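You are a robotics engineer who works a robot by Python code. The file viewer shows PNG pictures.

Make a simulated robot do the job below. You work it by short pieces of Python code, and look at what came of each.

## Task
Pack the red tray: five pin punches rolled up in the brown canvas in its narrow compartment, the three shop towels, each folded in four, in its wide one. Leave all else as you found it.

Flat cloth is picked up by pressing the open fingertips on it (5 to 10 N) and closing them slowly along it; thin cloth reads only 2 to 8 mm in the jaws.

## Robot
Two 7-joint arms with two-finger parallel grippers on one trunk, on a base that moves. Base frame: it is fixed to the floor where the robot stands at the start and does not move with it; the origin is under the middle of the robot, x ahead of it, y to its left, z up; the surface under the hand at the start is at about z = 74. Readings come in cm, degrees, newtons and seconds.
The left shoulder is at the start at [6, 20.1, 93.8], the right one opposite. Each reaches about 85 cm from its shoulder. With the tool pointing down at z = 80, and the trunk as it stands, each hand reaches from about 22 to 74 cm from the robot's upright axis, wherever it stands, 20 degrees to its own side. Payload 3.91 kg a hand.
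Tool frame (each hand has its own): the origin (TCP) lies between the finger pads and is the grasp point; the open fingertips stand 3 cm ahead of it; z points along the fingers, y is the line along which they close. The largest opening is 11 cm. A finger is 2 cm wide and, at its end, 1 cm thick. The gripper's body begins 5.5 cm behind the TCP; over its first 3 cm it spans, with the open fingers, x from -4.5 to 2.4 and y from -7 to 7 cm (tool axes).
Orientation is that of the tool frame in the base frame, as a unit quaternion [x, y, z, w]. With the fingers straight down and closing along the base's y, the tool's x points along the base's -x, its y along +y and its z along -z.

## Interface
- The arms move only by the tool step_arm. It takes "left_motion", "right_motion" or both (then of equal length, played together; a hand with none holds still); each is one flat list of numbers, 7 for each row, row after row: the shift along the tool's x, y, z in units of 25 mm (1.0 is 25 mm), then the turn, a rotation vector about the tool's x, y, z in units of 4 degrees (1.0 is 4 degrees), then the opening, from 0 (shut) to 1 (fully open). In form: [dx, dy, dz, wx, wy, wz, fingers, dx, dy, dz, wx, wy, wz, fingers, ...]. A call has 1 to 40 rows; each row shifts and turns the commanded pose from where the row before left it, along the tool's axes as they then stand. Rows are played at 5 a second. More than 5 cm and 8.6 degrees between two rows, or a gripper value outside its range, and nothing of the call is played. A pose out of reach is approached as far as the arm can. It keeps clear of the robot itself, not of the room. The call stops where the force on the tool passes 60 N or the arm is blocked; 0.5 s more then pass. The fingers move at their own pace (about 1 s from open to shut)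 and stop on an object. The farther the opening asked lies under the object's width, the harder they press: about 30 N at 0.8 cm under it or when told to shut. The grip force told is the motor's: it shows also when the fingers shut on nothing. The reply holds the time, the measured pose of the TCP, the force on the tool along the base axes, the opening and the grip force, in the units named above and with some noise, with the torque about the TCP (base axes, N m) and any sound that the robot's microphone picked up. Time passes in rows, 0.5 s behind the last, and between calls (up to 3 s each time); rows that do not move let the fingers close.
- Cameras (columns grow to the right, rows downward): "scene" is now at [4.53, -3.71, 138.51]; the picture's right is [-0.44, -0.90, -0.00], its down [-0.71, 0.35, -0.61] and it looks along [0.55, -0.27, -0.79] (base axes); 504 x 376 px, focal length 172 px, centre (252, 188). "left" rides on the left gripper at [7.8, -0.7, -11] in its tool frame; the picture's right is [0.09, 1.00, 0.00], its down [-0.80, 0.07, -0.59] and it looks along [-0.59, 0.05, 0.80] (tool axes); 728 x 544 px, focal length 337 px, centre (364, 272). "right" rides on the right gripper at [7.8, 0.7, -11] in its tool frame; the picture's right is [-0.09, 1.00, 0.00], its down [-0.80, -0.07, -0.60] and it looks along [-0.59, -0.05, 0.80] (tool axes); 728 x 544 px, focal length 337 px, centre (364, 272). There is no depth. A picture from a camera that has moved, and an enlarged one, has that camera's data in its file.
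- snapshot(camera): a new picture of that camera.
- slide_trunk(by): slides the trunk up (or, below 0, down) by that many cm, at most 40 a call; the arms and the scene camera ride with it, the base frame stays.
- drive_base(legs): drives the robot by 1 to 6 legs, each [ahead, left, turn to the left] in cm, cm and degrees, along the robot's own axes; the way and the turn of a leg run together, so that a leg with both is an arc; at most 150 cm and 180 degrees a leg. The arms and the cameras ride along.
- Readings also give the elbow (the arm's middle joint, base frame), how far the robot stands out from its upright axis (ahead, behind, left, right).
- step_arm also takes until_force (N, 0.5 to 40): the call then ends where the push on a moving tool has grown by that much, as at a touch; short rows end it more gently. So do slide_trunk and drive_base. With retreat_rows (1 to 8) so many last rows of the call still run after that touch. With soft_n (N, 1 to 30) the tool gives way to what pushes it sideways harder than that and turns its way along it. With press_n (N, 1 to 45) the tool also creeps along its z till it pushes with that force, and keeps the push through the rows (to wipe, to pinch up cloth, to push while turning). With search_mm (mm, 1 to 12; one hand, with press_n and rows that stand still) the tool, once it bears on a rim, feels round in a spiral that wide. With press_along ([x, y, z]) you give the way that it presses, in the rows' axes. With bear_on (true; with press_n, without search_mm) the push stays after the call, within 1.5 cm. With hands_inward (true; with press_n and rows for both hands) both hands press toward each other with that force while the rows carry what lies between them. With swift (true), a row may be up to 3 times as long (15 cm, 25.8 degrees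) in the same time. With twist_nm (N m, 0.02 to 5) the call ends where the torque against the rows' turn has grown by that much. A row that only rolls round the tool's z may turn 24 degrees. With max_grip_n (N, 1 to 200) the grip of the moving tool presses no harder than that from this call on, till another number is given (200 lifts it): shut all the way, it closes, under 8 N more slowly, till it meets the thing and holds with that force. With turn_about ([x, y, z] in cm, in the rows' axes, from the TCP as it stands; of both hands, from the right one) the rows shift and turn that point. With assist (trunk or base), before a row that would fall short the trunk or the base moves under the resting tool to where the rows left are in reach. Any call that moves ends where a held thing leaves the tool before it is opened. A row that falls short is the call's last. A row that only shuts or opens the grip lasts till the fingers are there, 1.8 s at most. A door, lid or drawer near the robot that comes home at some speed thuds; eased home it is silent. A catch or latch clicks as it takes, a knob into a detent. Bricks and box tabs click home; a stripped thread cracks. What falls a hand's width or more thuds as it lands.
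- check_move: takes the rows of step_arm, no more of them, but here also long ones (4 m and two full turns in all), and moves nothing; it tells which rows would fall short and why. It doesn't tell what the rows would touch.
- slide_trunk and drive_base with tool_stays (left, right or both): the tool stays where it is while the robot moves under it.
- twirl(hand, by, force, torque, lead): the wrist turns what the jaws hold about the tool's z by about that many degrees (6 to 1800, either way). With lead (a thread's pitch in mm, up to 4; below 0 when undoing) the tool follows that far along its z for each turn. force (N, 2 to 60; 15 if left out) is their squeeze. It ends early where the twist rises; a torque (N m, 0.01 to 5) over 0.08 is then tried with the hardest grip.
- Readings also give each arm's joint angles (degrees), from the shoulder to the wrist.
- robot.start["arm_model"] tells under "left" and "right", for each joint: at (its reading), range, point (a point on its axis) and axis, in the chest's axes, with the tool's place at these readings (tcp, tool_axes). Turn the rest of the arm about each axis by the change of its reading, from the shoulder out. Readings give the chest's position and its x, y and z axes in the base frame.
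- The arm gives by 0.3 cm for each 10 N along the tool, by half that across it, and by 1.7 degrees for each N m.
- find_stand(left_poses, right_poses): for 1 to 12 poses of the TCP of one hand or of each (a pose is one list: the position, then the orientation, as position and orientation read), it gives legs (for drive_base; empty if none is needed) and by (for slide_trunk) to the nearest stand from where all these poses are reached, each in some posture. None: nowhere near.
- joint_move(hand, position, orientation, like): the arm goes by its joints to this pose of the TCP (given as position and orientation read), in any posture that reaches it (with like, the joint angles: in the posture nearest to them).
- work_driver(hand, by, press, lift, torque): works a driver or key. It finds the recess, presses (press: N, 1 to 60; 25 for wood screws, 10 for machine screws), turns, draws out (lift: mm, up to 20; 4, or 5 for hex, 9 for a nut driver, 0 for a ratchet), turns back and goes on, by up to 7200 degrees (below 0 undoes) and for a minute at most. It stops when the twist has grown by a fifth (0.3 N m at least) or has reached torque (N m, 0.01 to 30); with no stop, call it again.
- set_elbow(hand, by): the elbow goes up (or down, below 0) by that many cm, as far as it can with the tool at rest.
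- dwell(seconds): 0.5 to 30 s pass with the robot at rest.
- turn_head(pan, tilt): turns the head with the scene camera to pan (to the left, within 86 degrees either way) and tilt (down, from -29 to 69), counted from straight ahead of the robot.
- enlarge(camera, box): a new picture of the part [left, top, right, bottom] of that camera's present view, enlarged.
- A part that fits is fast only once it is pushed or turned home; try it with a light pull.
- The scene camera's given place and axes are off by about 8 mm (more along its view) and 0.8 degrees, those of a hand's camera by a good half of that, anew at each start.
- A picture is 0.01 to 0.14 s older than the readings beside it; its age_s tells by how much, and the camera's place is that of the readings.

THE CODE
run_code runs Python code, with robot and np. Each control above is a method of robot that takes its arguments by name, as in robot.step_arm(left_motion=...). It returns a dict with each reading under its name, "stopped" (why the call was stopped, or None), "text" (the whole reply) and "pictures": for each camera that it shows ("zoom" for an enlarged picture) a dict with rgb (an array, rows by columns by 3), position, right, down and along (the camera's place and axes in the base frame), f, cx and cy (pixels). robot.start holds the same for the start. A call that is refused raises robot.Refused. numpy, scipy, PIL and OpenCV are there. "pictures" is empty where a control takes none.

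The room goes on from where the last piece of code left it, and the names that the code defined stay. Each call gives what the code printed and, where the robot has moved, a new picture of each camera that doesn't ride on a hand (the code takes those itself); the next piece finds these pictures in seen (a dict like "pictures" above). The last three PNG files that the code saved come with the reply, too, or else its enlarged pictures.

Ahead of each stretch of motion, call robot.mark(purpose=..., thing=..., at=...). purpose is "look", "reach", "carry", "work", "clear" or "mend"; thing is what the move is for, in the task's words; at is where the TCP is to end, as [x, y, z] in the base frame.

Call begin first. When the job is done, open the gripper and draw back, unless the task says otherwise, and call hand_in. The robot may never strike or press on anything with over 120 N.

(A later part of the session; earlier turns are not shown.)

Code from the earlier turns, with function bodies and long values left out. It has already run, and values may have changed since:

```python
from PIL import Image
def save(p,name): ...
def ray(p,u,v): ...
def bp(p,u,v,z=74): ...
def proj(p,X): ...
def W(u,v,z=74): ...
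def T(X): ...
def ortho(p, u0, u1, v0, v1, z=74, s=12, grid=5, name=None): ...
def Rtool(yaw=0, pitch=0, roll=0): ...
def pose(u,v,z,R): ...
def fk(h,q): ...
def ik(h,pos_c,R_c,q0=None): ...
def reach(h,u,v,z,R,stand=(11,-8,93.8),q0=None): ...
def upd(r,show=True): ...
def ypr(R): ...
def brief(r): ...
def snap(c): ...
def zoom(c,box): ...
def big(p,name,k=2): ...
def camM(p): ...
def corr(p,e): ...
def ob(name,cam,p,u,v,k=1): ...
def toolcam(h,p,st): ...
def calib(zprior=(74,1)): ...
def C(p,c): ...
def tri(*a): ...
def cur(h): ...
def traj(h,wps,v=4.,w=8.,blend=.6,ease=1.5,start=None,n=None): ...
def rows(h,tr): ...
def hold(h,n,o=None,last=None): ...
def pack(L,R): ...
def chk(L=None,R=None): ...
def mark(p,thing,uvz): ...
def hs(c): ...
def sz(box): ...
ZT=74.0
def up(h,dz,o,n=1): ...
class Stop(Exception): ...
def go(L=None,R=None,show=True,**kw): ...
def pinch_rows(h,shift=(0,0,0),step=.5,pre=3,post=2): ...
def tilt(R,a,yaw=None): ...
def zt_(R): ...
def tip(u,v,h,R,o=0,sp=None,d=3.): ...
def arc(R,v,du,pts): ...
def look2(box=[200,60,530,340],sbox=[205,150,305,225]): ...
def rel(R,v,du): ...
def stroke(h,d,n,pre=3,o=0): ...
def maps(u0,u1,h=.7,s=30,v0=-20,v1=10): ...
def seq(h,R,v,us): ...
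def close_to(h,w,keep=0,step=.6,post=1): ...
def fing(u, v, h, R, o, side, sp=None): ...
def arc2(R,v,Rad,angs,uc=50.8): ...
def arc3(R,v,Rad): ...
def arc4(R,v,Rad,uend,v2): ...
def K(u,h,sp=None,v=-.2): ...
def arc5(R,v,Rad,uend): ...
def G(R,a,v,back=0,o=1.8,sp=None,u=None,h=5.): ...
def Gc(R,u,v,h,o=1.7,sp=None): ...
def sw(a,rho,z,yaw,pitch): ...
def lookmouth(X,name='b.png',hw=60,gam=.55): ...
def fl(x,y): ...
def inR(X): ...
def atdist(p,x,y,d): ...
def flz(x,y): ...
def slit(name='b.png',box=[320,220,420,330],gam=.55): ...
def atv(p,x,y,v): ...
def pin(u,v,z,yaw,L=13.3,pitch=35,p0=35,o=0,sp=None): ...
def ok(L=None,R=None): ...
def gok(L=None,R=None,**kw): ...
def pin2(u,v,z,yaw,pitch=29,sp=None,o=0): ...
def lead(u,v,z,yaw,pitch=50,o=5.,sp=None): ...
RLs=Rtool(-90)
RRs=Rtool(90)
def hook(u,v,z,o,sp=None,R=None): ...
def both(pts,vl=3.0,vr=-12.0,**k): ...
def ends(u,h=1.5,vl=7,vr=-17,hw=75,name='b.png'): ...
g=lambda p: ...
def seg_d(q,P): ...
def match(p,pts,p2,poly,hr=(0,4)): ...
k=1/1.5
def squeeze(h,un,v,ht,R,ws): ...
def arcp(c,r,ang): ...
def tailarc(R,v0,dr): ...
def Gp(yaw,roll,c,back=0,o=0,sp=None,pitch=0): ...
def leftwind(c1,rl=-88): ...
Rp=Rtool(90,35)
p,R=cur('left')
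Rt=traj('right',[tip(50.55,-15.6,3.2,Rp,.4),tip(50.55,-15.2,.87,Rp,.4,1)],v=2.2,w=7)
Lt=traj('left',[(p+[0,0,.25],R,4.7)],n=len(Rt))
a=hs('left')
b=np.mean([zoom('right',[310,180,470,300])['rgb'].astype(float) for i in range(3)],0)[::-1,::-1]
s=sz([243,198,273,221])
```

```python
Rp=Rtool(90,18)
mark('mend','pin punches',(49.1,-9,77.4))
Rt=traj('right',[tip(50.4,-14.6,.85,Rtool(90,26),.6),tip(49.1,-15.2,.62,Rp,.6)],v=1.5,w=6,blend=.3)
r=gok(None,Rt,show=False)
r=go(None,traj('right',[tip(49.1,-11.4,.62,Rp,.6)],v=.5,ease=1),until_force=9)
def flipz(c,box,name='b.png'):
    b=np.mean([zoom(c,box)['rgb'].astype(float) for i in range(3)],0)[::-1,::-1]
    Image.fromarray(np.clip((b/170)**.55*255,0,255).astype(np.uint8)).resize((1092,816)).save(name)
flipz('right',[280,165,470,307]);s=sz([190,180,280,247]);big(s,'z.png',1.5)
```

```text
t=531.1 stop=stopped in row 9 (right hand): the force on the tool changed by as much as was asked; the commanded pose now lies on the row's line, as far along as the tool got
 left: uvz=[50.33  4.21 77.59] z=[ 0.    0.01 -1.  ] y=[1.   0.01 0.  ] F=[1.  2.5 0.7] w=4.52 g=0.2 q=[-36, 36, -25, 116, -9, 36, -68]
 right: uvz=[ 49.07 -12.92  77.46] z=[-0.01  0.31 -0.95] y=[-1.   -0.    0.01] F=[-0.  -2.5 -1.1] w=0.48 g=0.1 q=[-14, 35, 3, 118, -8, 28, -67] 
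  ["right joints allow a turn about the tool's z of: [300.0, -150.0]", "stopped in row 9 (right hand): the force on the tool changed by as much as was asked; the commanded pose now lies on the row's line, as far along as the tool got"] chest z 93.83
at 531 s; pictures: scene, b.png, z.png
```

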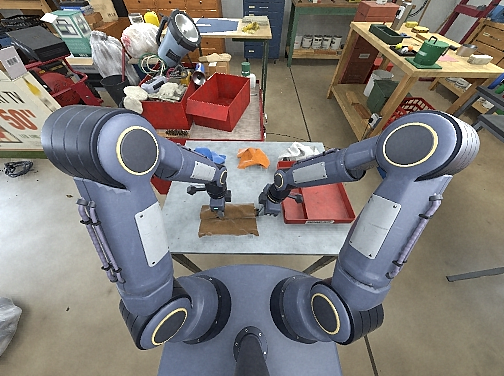

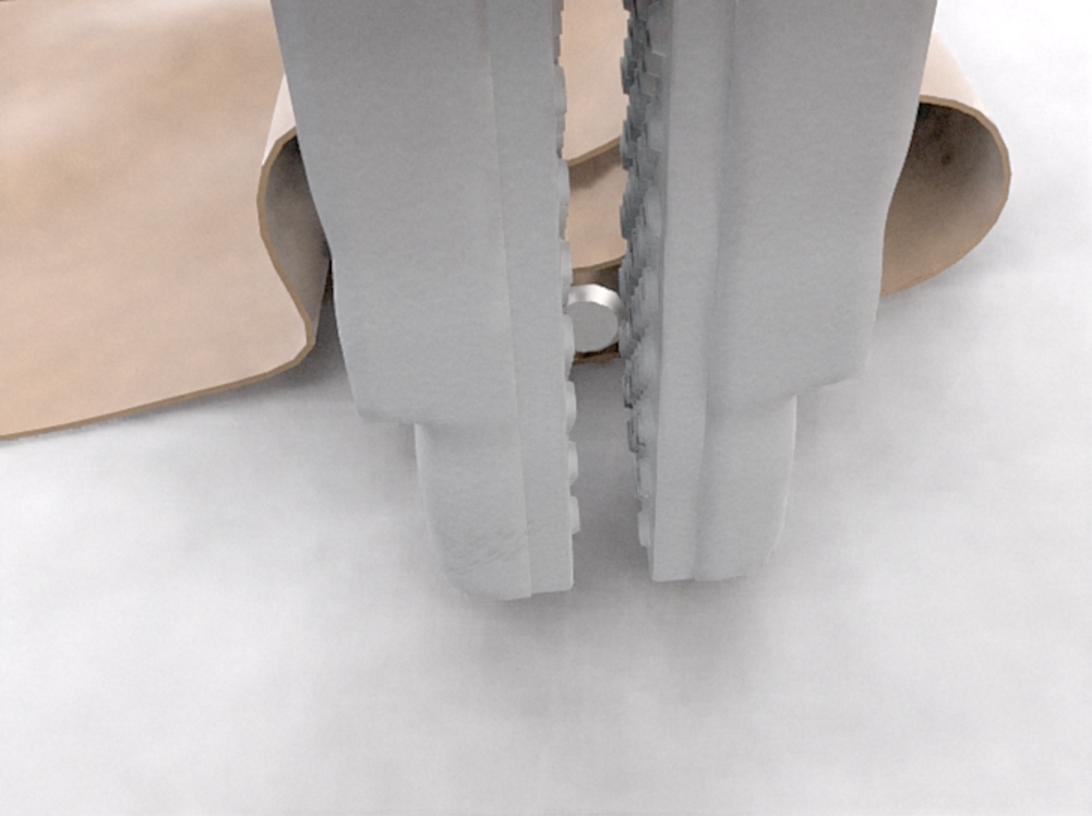

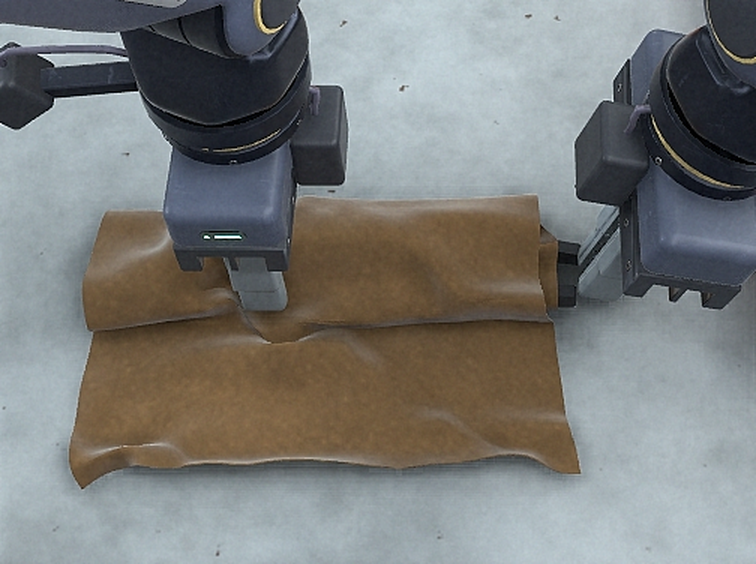

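```python
mark('clear','canvas roll',(50,7,82))
p,R=cur('left')
r=gok(traj('left',[(p+[-.3,.1,.5],R,6.4,.5),tip(49.8,4.6,3.5,RLs,6.6,1.5),tip(49.8,9,6,RLs,6.6)],v=2.5),None)
a=C(zoom('left',[200,100,520,340]),'left');Image.fromarray(g(a)).resize((1092,816)).save('b.png');s=sz([190,180,280,247]);big(s,'z.png',1.5)
```

```text
t=532.9 stop=None
 left: uvz=[49.76  9.   82.92] z=[ 0. -0. -1.] y=[1. 0. 0.] F=[ 0.3 -0.3  0.1] w=6.52 g=0.0 q=[-34, 24, -28, 116, -12, 45, -73]
 right: uvz=[ 49.14 -12.85  77.42] z=[-0.01  0.31 -0.95] y=[-1.   -0.    0.01] F=[ 0.5 -0.6 -0.3] w=0.48 g=0.0 q=[-14, 35, 3, 118, -8, 28, -67] 
  ["left joints allow a turn about the tool's z of: [110.0, -310.0]"] chest z 93.83
at 533 s; pictures: scene, b.png, z.png
```

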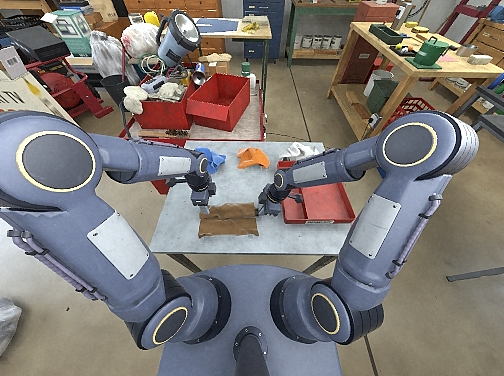

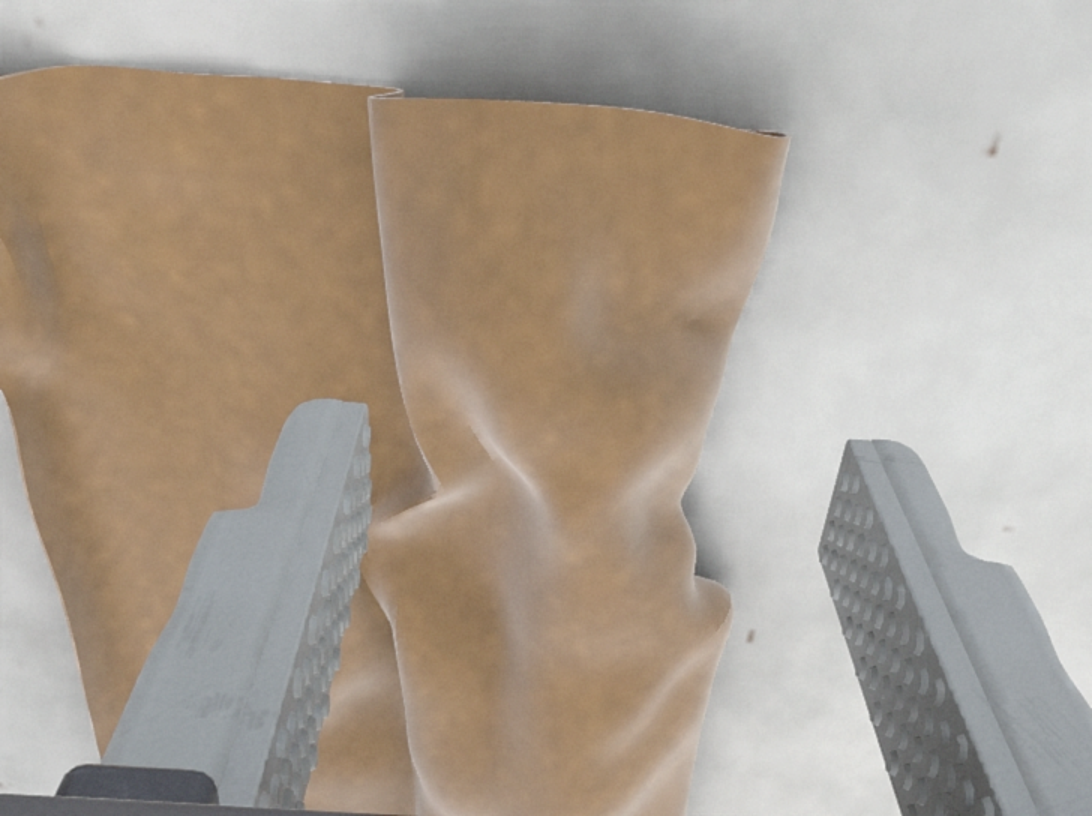

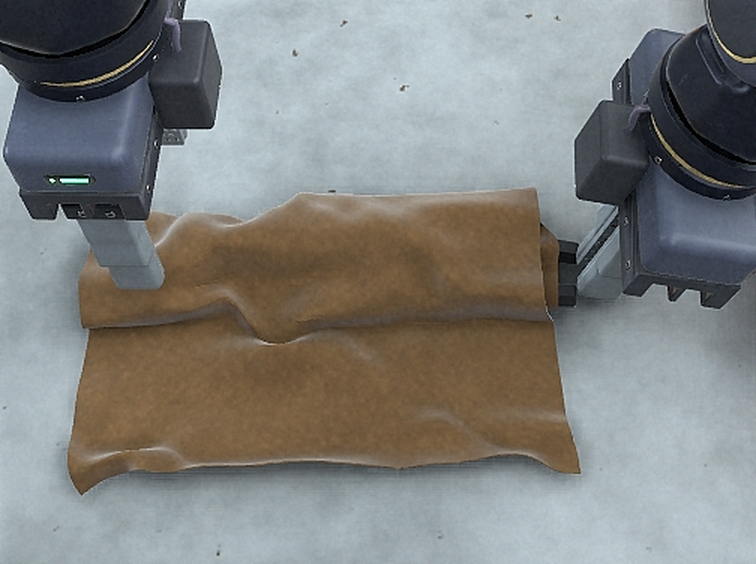

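```python
for x,y in[(82,494),(130,470),(190,467),(260,463),(400,468),(480,458),(530,462),(580,473)]: print(T(bp(s,x*k,y*k,ZT+.3)).round(2),end=' ')
mark('reach','brown canvas',(40.7,7,80))
Lt=traj('left',[tip(41,6.5,4.0,RLs,2.7)],v=3)
Rt=traj('right',[tip(48.5,-13.5,1.6,Rtool(90,14),1.0,1),tip(46.5,-12.5,5,Rtool(90,6),2.0),tip(41,-5.8,4.0,RRs,2.7)],v=3)
Lt=traj('left',[tip(41,6.5,4.0,RLs,2.7)],n=len(Rt))
r=gok(Lt,Rt)
a=hs('left');b=hs('right');A_=ortho(a,34,48,0,16,z=ZT+.3,s=36,grid=1);B_=ortho(b,34,48,-13,3,z=ZT+.3,s=36,grid=1);Image.fromarray(np.hstack([A_,B_])).save('a.png')
Image.fromarray(np.hstack([g(a),g(b)])).save('b.png')
```

```text
[38.11 11.62 74.3 ] [39.23  9.64 74.3 ] [39.39  6.93 74.3 ] [39.59  3.77 74.3 ] [39.4  -2.64 74.3 ] [39.9  -6.28 74.3 ] [39.72 -8.57 74.3 ] [ 39.22 -10.85  74.3 ] t=535.2 stop=None
 left: uvz=[40.96  6.52 80.99] z=[ 0.  0. -1.] y=[1. 0. 0.] F=[0.4 0.5 0.6] w=2.64 g=0.0 q=[-44, 19, -28, 133, -18, 37, -59]
 right: uvz=[40.95 -5.76 80.98] z=[ 0. -0. -1.] y=[-1. -0. -0.] F=[ 0.8  0.1 -0.9] w=2.6 g=0.0 q=[-48, 36, -5, 118, -18, 42, -31] 
  ["left joints allow a turn about the tool's z of: [130.0, -150.0]", "right joints allow a turn about the tool's z of: [160.0, -170.0]"] chest z 93.83
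at 535 s; pictures: scene, a.png, b.png
```

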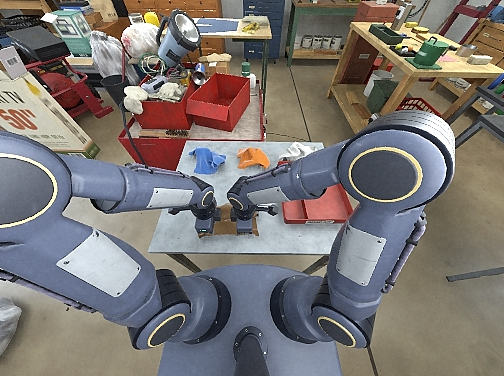

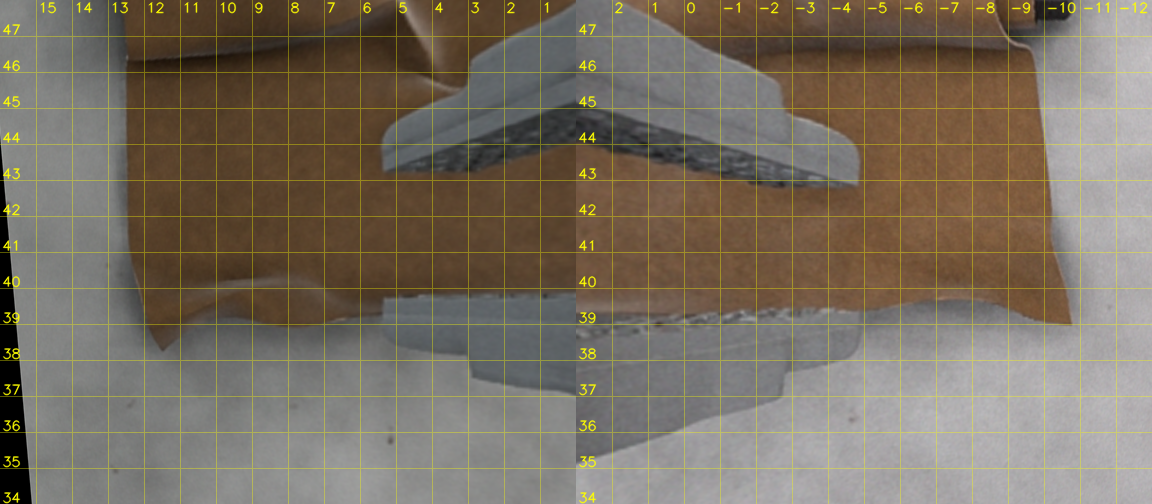

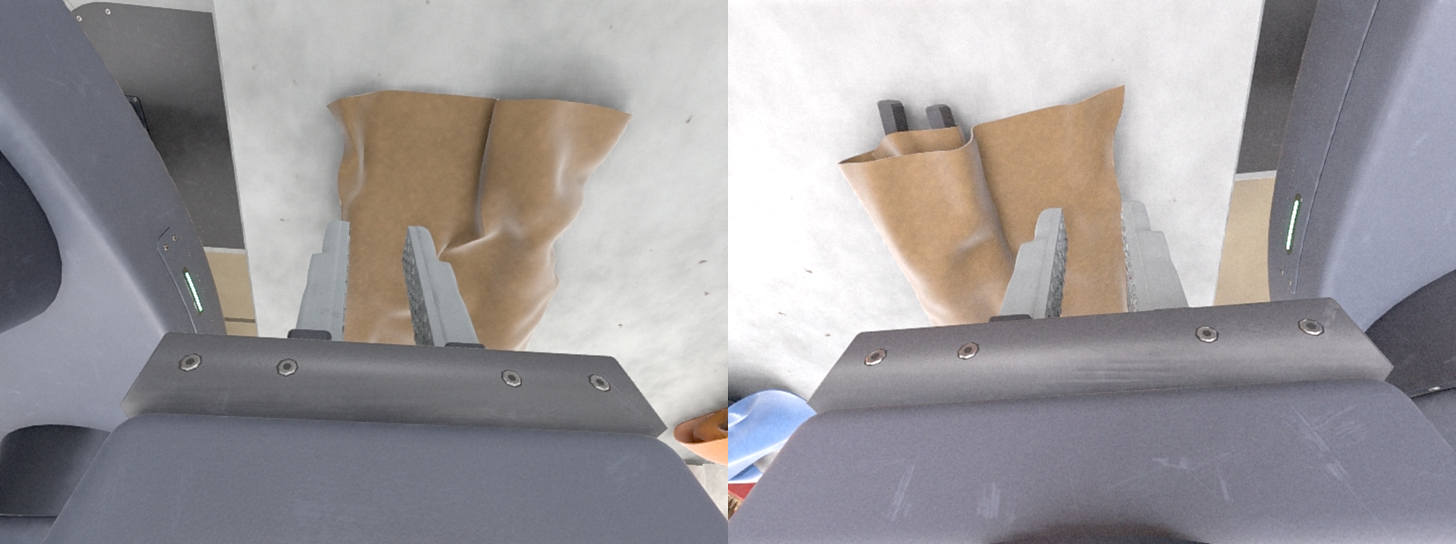

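```python
Lt=traj('left',[tip(40.75,7.0,0.3,RLs,2.7)],v=1.3);Rt=traj('right',[tip(41.15,-5.4,0.3,RRs,2.7)],n=len(Lt))
r=gok(Lt,Rt,show=False)
mark('mend','brown canvas',(41.4,7,77.1))
r=go(pinch_rows('left',(.6,0,0),step=.6,pre=2),pinch_rows('right',(.6,0,0),step=.6,pre=2),press_n=6,max_grip_n=200)
assert .08<r['left_gripper_width']<.6 and .08<r['right_gripper_width']<.6
mark('mend','brown canvas',(47,5.5,94))
Lt=traj('left',[tip(41.8,6.8,4,RLs,0),tip(44.5,6,11,RLs,0),tip(47,5,17,RLs,0)],v=2)
Rt=traj('right',[tip(42,-5.6,4,RRs,0),tip(44.5,-6.4,11,RRs,0),tip(47,-7.4,17,RRs,0)],n=len(Lt))
r=gok(Lt,Rt)
a=hs('left');b=hs('right');Image.fromarray(np.hstack([g(a),g(b)])).save('b.png');s=sz([195,180,285,247]);big(s,'z.png',1.5)
```

```text
t=538.6 stop=None
 left: uvz=[41.34  6.97 77.12] z=[-0.01 -0.   -1.  ] y=[ 1.   -0.01 -0.01] F=[0.3 0.3 3.2] w=0.16 g=30.1 q=[-39, 27, -28, 134, -15, 28, -64]
 right: uvz=[41.74 -5.4  77.11] z=[-0.  0. -1.] y=[-1.    0.01  0.  ] F=[-2.2 -0.1 11. ] w=0.24 g=3.9 q=[-47, 42, -6, 118, -19, 36, -31] 
  ["left joints allow a turn about the tool's z of: [150.0, -160.0]", "right joints allow a turn about the tool's z of: [150.0, -170.0]"] chest z 93.84
t=541.5 stop=None
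 left: uvz=[46.97  5.08 93.97] z=[ 0.01 -0.   -1.  ] y=[ 1.   -0.    0.01] F=[ 0.7 -0.   0.4] w=0.16 g=30.0 q=[-48, 12, -26, 111, -15, 67, -61]
 right: uvz=[46.99 -7.36 93.82] z=[-0.  0. -1.] y=[-1. -0.  0.] F=[ 0.9  0.8 -1.2] w=0.24 g=3.8 q=[-43, 26, -2, 100, -15, 68, -42] 
  ["left joints allow a turn about the tool's z of: [110.0, -160.0]", "right joints allow a turn about the tool's z of: [160.0, -140.0]"] chest z 93.83
at 542 s; pictures: scene, b.png, z.png
```

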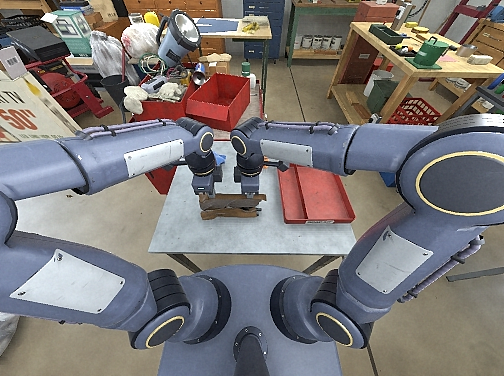

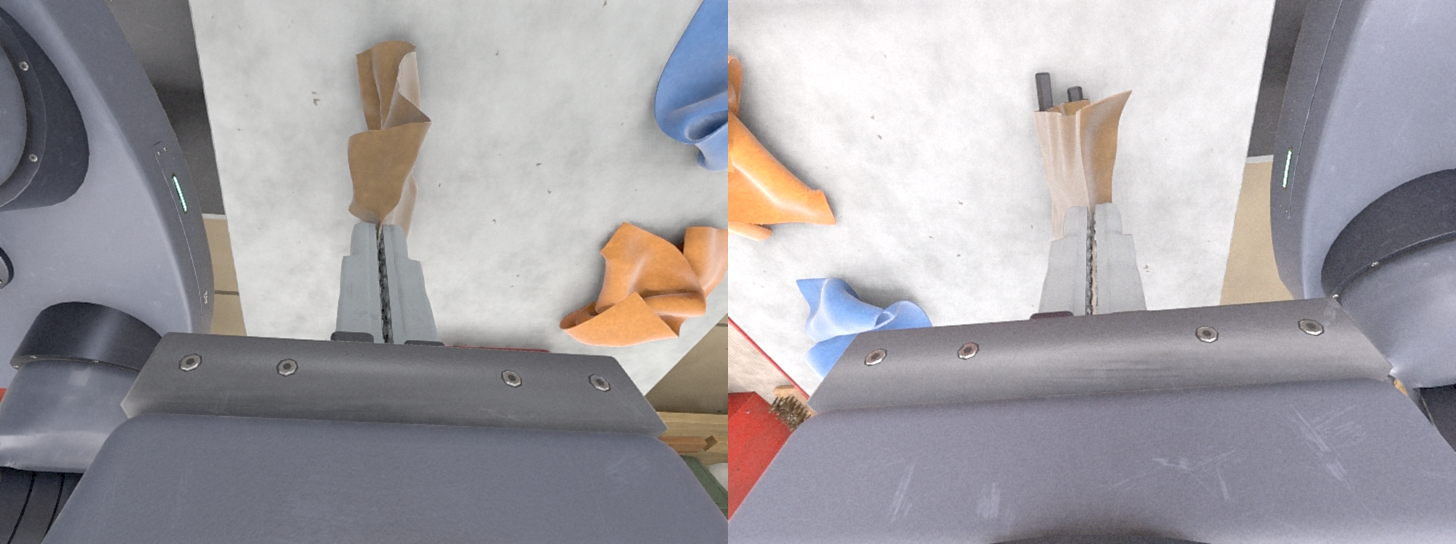

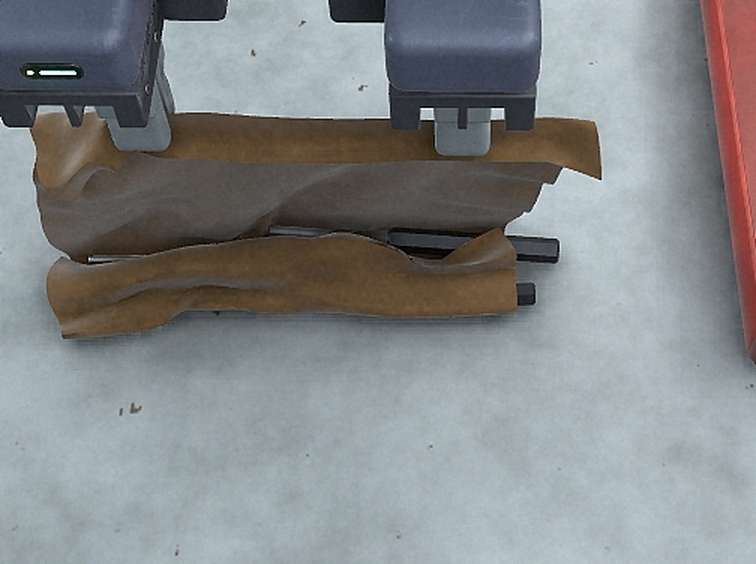

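```python
Lt=traj('left',[tip(47,4.2,22,RLs,0)],v=.8)
Rt=traj('right',[tip(47,-8.2,22.2,RRs,0)],n=len(Lt))
r=gok(Lt,Rt)
a=hs('left');b=hs('right');Image.fromarray(np.hstack([g(a),g(b)])).save('b.png');s=sz([195,180,285,247]);big(s,'z.png',1.5)
```

```text
t=543.7 stop=None
 left: uvz=[47.01  4.14 98.94] z=[-0. -0. -1.] y=[ 1. -0. -0.] F=[0.4 0.1 0.3] w=0.16 g=29.8 q=[-50, 10, -24, 103, -14, 77, -60]
 right: uvz=[46.98 -8.22 99.21] z=[-0.  0. -1.] y=[-1. -0.  0.] F=[ 0.5  0.3 -1.7] w=0.24 g=3.5 q=[-43, 22, -1, 94, -14, 78, -43] 
  ["left joints allow a turn about the tool's z of: [110.0, -160.0]", "right joints allow a turn about the tool's z of: [150.0, -140.0]"] chest z 93.83
at 544 s; pictures: scene, b.png, z.png
```

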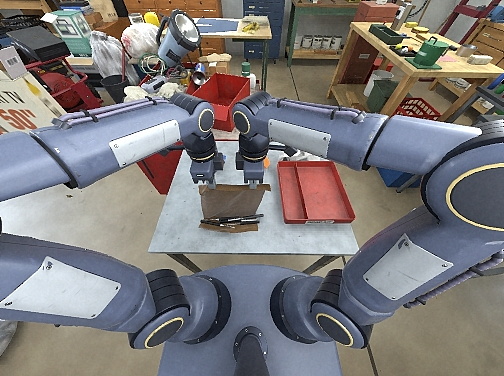

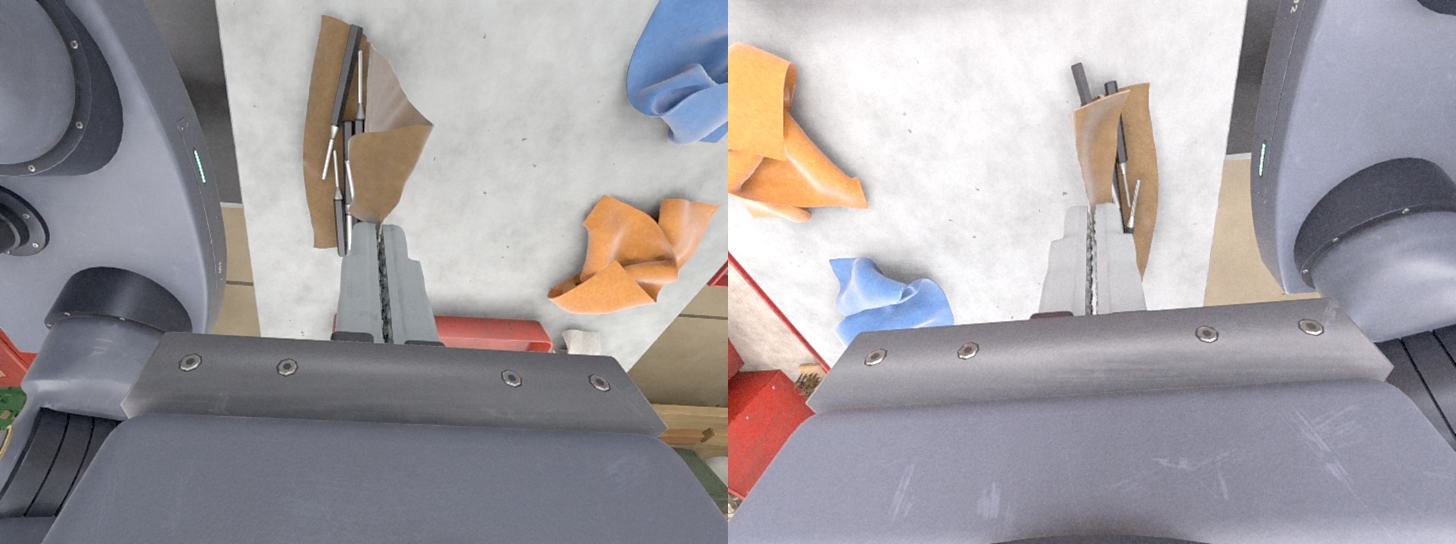

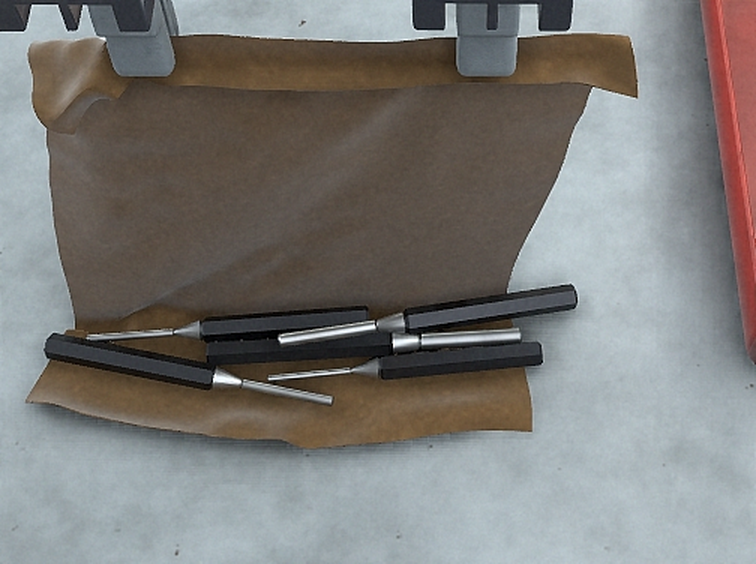

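```python
mark('mend','brown canvas',(69.5,7,78.5))
def layarc(R,v0,v1,dr=0):
    o=[]
    for an,f in((72,.45),(52,.8),(32,1),(14,1),(4,1)):
        u,h=arcp((47.8,0),21.6+dr+(.4 if an<20 else 0),an);o.append(tip(u,v0+(v1-v0)*f,h,R,0))
    return o
Lt=traj('left',layarc(RLs,4.2,6.8),v=3);Rt=traj('right',layarc(RRs,-8.2,-5.6),n=len(Lt))
Lt+=hold('left',3,2.8,Lt[-1]);Rt+=hold('right',3,2.8,Rt[-1])
r=gok(Lt,Rt,show=False)
mark('reach','pin punch',(45,8,83))
Lt=traj('left',[tip(69.8,6.8,6.5,RLs,2.8,2.5),tip(45.5,7,7,RLs,2.6)],v=4)
Rt=traj('right',[tip(69.8,-5.6,6.5,RRs,2.8,2.5),tip(47,-7,7,RRs,2.6)],n=len(Lt))
r=gok(Lt,Rt)
a=hs('left');b=hs('right');Image.fromarray(np.hstack([g(a),g(b)])).save('b.png');s=sz([195,180,285,247]);big(s,'z.png',1.5)
A_=ortho(a,38,56,-6,15,z=ZT+.7,s=32,grid=2);B_=ortho(b,38,56,-13,5,z=ZT+.7,s=32,grid=2);Image.fromarray(np.hstack([A_,B_])).save('a.png')
```

```text
t=550.2 stop=None
 left: uvz=[45.47  6.99 83.94] z=[ 0.  0. -1.] y=[1. 0. 0.] F=[0.6 0.1 0.4] w=2.8 g=0.1 q=[-44, 20, -32, 124, -13, 45, -66]
 right: uvz=[46.99 -6.96 84.02] z=[ 0. -0. -1.] y=[-1.    0.01 -0.  ] F=[ 0.6  0.1 -0.9] w=2.52 g=0.0 q=[-43, 35, -6, 108, -16, 50, -40] 
  ["left joints allow a turn about the tool's z of: [120.0, -300.0]", "right joints allow a turn about the tool's z of: [280.0, -170.0]"] chest z 93.86
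at 550 s; pictures: scene, b.png, z.png, a.png
```

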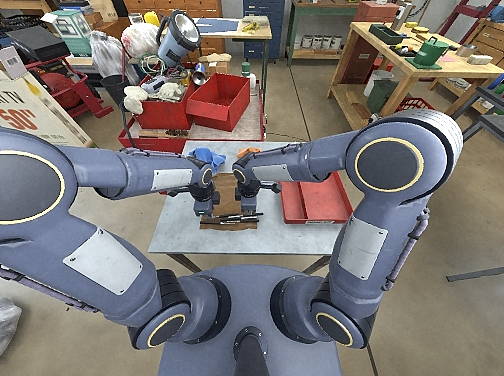

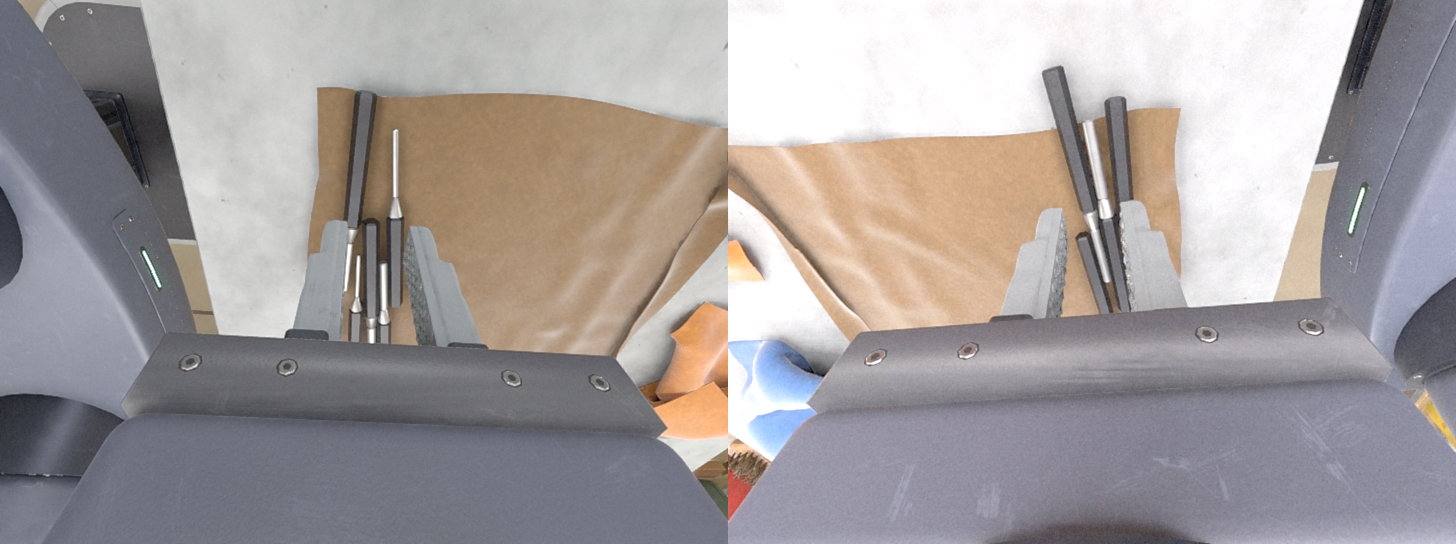

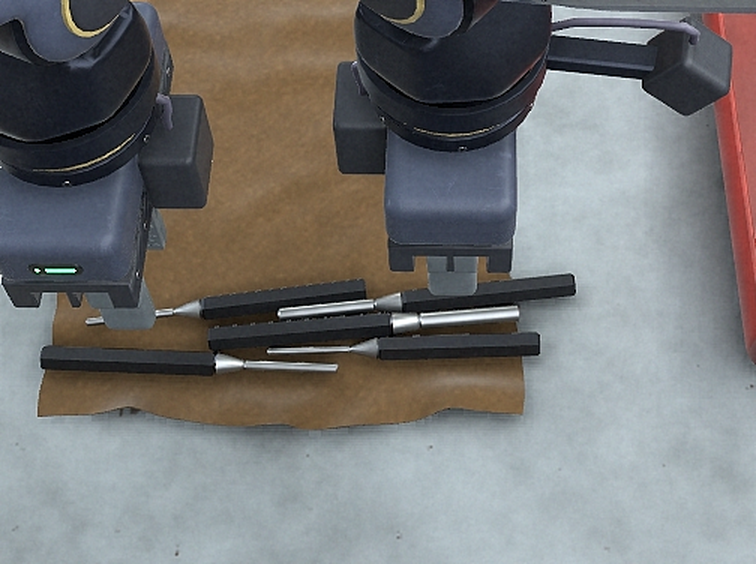

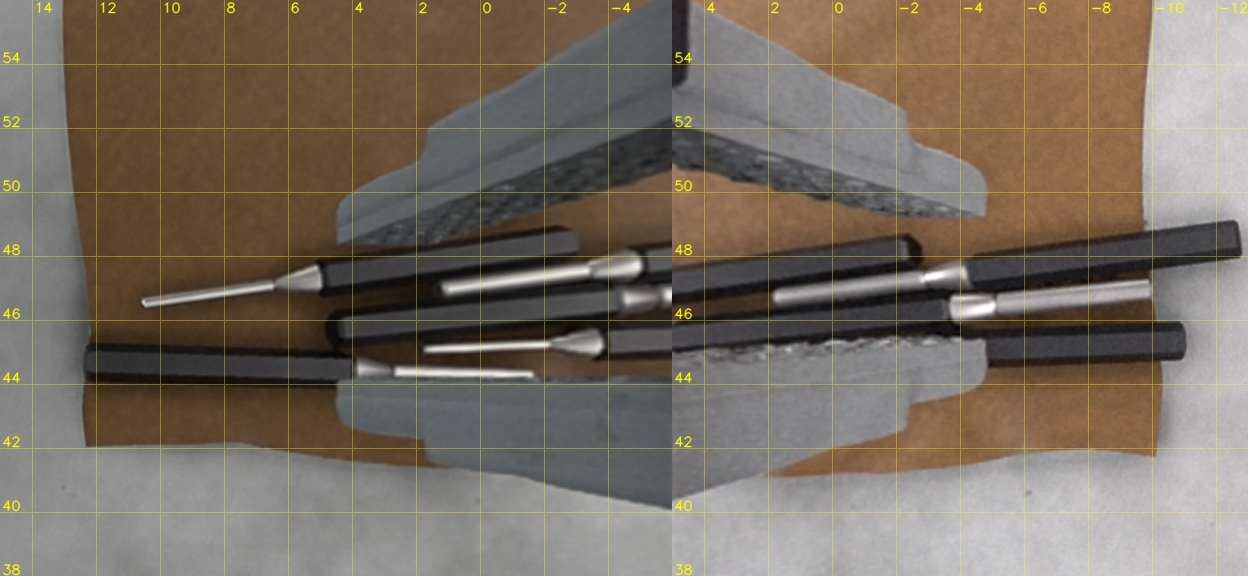

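```python
aZ=C(zoom('left',[220,80,540,340]),'left');bZ=C(zoom('right',[220,55,540,315]),'right')
A_=ortho(aZ,42,50,-3,14,z=ZT+.65,s=64,grid=1);B_=ortho(bZ,42,50,-14,3,z=ZT+.65,s=64,grid=1);Image.fromarray(np.vstack([np.clip((A_/200.)**.7*255,0,255),np.clip((B_/200.)**.7*255,0,255)]).astype(np.uint8)).save('a.png')
```

```text
at 550 s; pictures: a.png
```

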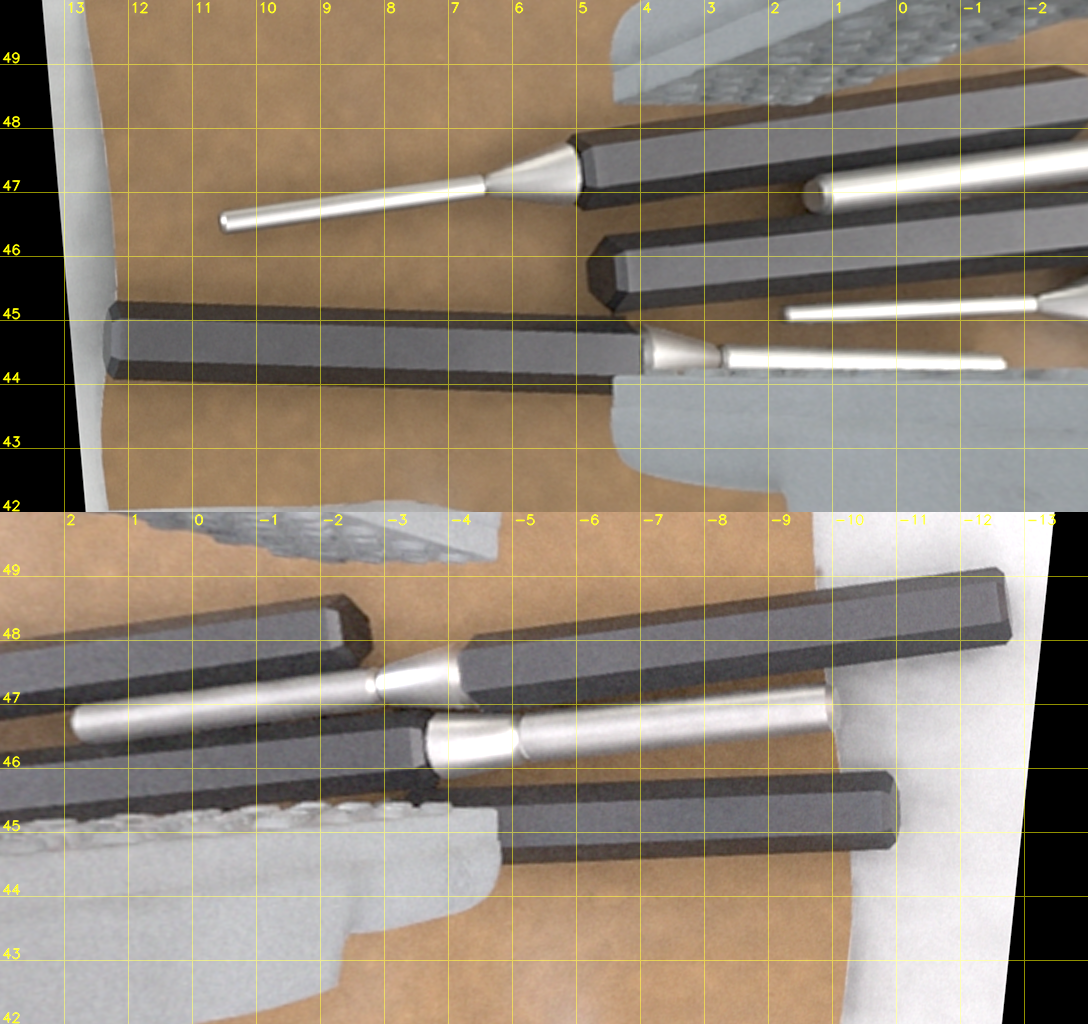

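```python
RC=Rtool(-82.5,6);RE=Rtool(96.6,6)
mark('reach','pin punches',(47,7.9,77.4))
Lt=traj('left',[tip(46.95,7.6,2.6,RC,1.0),tip(46.95,7.6,0.38,RC,1.0,.8)],v=2.5)
Rt=traj('right',[tip(48.38,-11.35,2.6,RE,1.9),tip(48.38,-11.35,0.36,RE,1.9,.8)],n=len(Lt))
r=gok(Lt,Rt,until_force=6)
a=C(zoom('left',[270,130,490,295]),'left');b=C(zoom('right',[260,130,480,295]),'right');Image.fromarray(np.hstack([g(a),g(b)])).save('a.png')
if not r['stopped']:
    r=go(close_to('left',0,step=.35,post=2),close_to('right',0,step=.65,post=2),max_grip_n=200)
    a=C(zoom('left',[270,130,490,295]),'left');b=C(zoom('right',[260,130,480,295]),'right');Image.fromarray(np.hstack([g(a),g(b)])).save('b.png')
```

```text
t=554.3 stop=None
 left: uvz=[46.88  7.82 77.4 ] z=[ 0.01 -0.1  -0.99] y=[ 0.99  0.13 -0.  ] F=[0.6 0.1 0.8] w=1.04 g=0.0 q=[-31, 29, -28, 125, -2, 30, -75]
 right: uvz=[ 48.38 -11.67  77.33] z=[-0.02  0.1  -0.99] y=[-0.99 -0.12  0.  ] F=[ 0.1  0.2 -1. ] w=1.8 g=0.0 q=[-28, 38, -4, 115, -18, 35, -57] 
  ["left joints allow a turn about the tool's z of: [150.0, -310.0]", "right joints allow a turn about the tool's z of: [300.0, -150.0]"] chest z 93.78
t=556.7 stop=None
 left: uvz=[46.91  7.88 77.37] z=[ 0.02 -0.11 -0.99] y=[0.99 0.13 0.  ] F=[ 0.8 -0.1  1.4] w=0.32 g=30.0 q=[-30, 29, -28, 125, -2, 29, -76]
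 right: uvz=[ 48.41 -11.63  77.36] z=[-0.02  0.1  -0.99] y=[-0.99 -0.12  0.01] F=[ 0.6  0.3 -0.9] w=1.12 g=29.8 q=[-28, 38, -4, 115, -18, 35, -57] 
  ["left joints allow a turn about the tool's z of: [150.0, -310.0]", "right joints allow a turn about the tool's z of: [300.0, -150.0]"] chest z 93.78
at 557 s; pictures: scene, a.png, b.png
```

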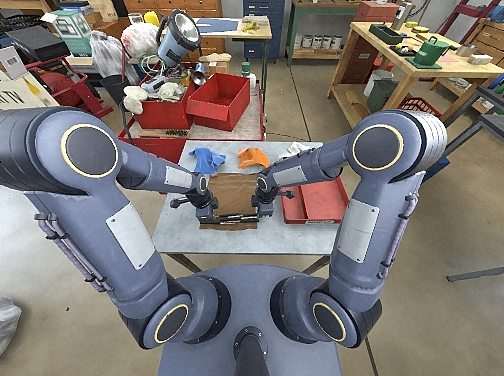

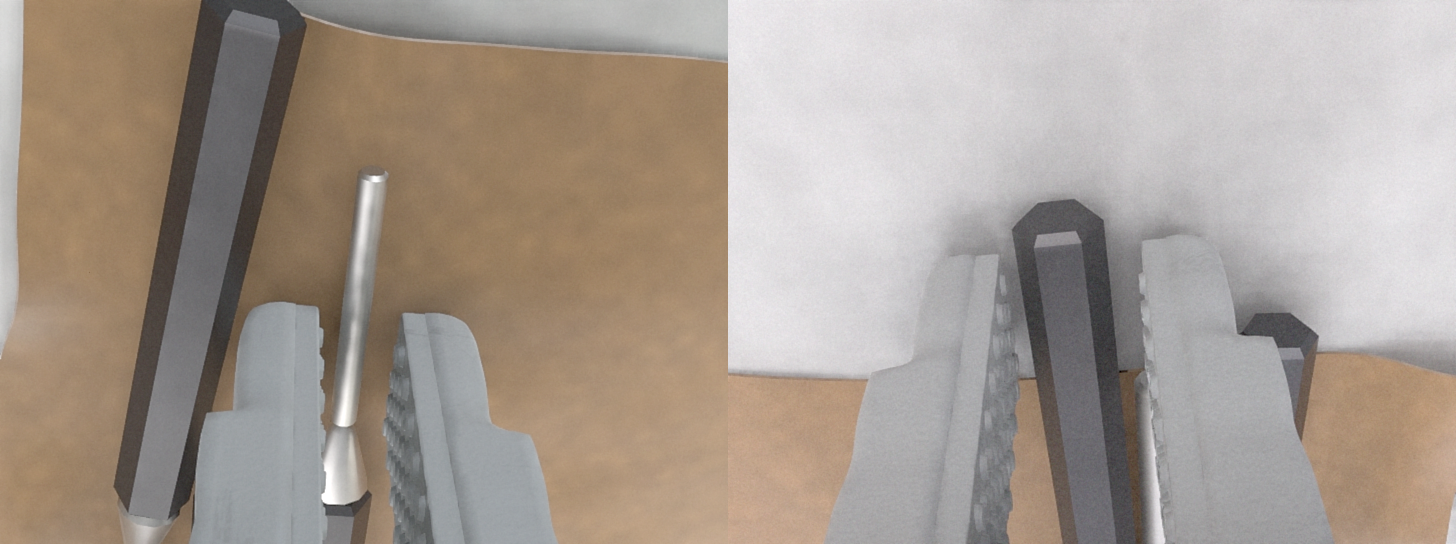

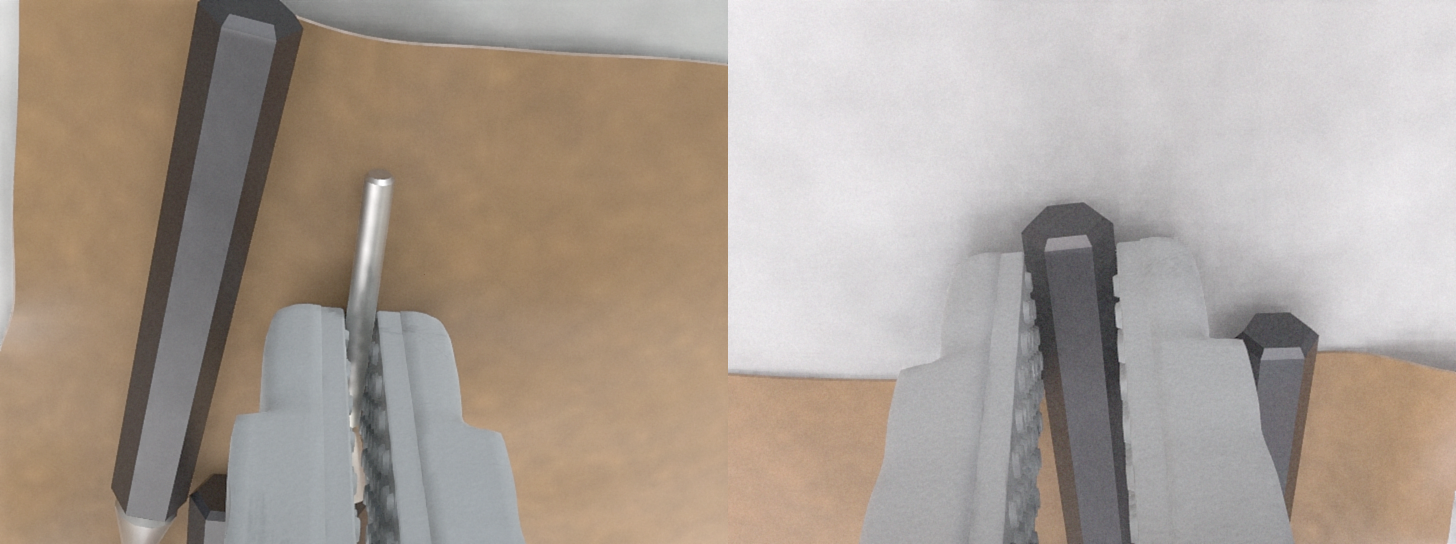

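```python
RC2=Rtool(-90,6);RE2=Rtool(90,6)
mark('carry','pin punches',(54.4,5.1,77.4))
Lt=traj('left',[tip(47.3,7.6,1.2,RC,0,.6),tip(51,6.6,1.5,Rtool(-86,6),0),tip(54.4,4.8,1.3,RC2,0),tip(54.4,4.75,.42,RC2,0,.5)],v=1.6,w=4,blend=.4)
Rt=traj('right',[tip(48.4,-11.35,1.0,RE,0,.25),tip(49.3,-11,1.5,Rtool(95,6),0,.5),tip(51.7,-8.5,1.5,RE2,0,.8)],n=len(Lt))
r=gok(Lt,Rt)
a=hs('left');b=hs('right');Image.fromarray(np.hstack([g(a),g(b)])).save('b.png');s=sz([195,175,285,242]);big(s,'z.png',1.5)
```

```text
t=559.1 stop=None
 left: uvz=[54.43  4.98 77.4 ] z=[ 0.   -0.11 -0.99] y=[ 1.  0. -0.] F=[0.9 0.2 0.5] w=0.32 g=30.3 q=[-28, 38, -23, 108, 0, 38, -82]
 right: uvz=[51.7  -8.87 78.52] z=[ 0.    0.1  -0.99] y=[-1. -0. -0.] F=[ 0.4  0.6 -1.8] w=1.12 g=29.3 q=[-30, 41, -5, 107, -15, 39, -51] 
  ["left joints allow a turn about the tool's z of: [140.0, -310.0]", "right joints allow a turn about the tool's z of: [280.0, -160.0]"] chest z 93.84
at 559 s; pictures: scene, b.png, z.png
```

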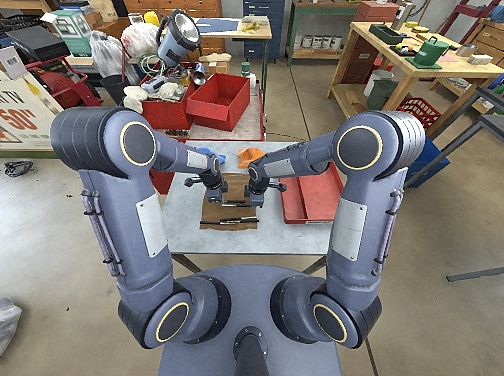

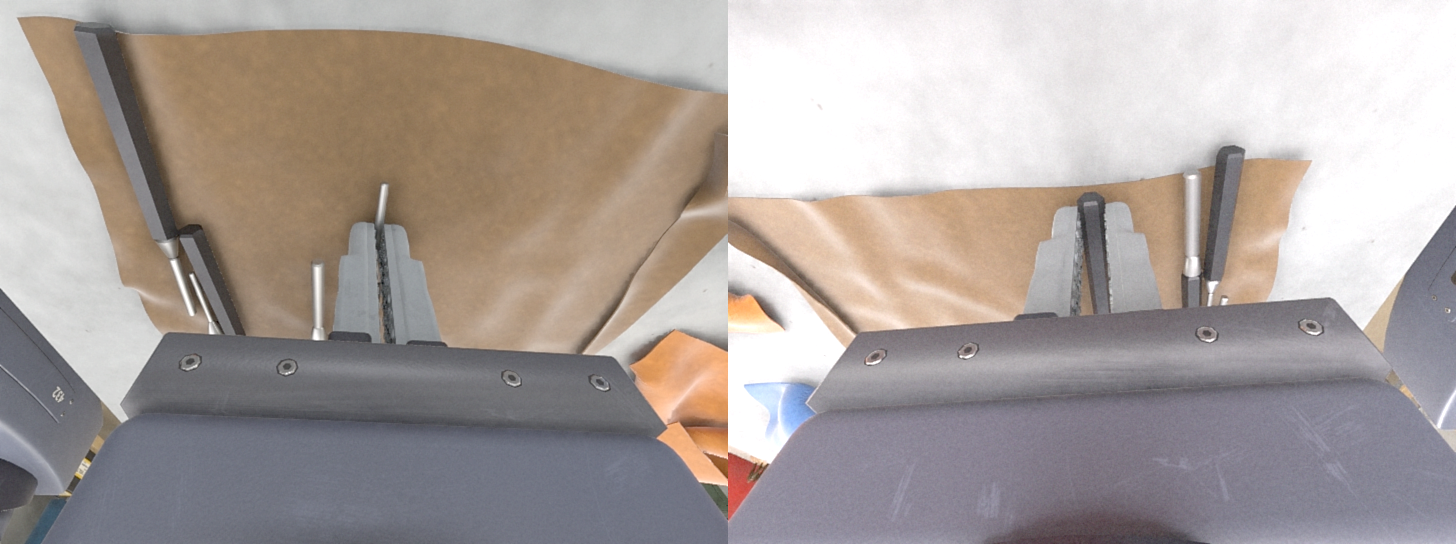

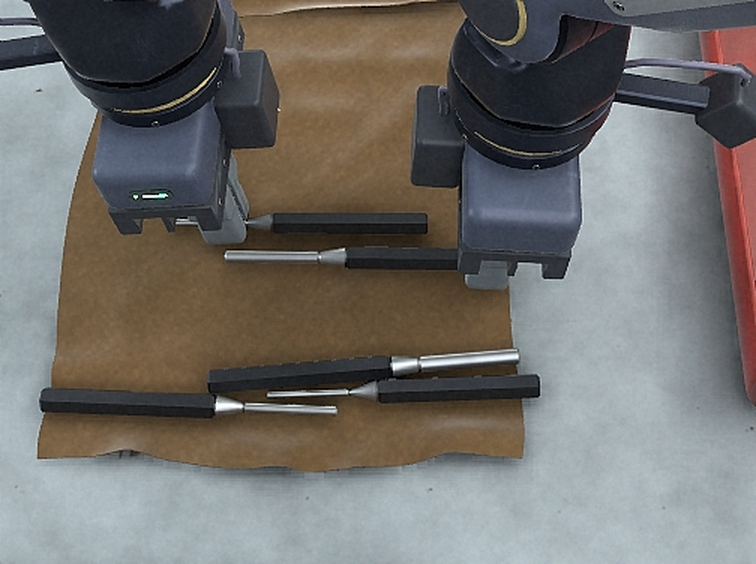

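```python
RB=Rtool(-91.6)
mark('reach','pin punch',(44.55,7.1,77.4))
Lt=hold('left',3,1.1)
Lt+=traj('left',[tip(54.4,4.9,2.6,RC2,1.3,1.3),tip(44.6,7.4,3.2,RB,2.2),tip(44.55,7.1,.35,RB,2.2,1)],v=3,start=Lt[-1],blend=.4)
Rt=hold('right',5,0)
Rt+=traj('right',[tip(51.8,-4.3,1.3,RE2,0),tip(51.8,-4.3,.42,RE2,0,.5)],v=1.3,n=len(Lt)-5,blend=.4)
r=gok(Lt,Rt,show=False)
a=C(zoom('left',[270,130,490,295]),'left')
mark('carry','pin punch',(49.2,-.4,77.4))
Rt=hold('right',3,1.7)
Rt+=traj('right',[tip(51.8,-4.4,2.6,RE2,1.8,1.3),tip(51,-21,9,RRs,2.2)],v=4,start=Rt[-1])
Lt=close_to('left',0,step=.7,post=2)
Lt+=traj('left',[tip(44.55,7.1,3,RB,0,1)],start=Lt[-1],n=len(Rt)-len(Lt))
r=gok(Lt,Rt)
Image.fromarray(np.hstack([g(a),g(hs('left'))])).save('b.png');s=sz([195,175,285,242]);big(s,'z.png',1.5)
```

```text
t=566.9 stop=None
 left: uvz=[44.49  7.01 80.01] z=[ 0. -0. -1.] y=[ 1.   -0.03  0.  ] F=[ 0.5 -0.3 -0.3] w=1.12 g=29.5 q=[-43, 25, -32, 128, -11, 35, -70]
 right: uvz=[ 50.93 -21.12  85.96] z=[ 0.  0. -1.] y=[-1.    0.01 -0.  ] F=[ 0.4  0.5 -0.9] w=2.0 g=0.1 q=[-26, 23, -10, 111, -19, 53, -61] 
  ["left joints allow a turn about the tool's z of: [130.0, -320.0]", "right joints allow a turn about the tool's z of: [310.0, -120.0]"] chest z 93.92
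at 567 s; pictures: scene, b.png, z.png
```

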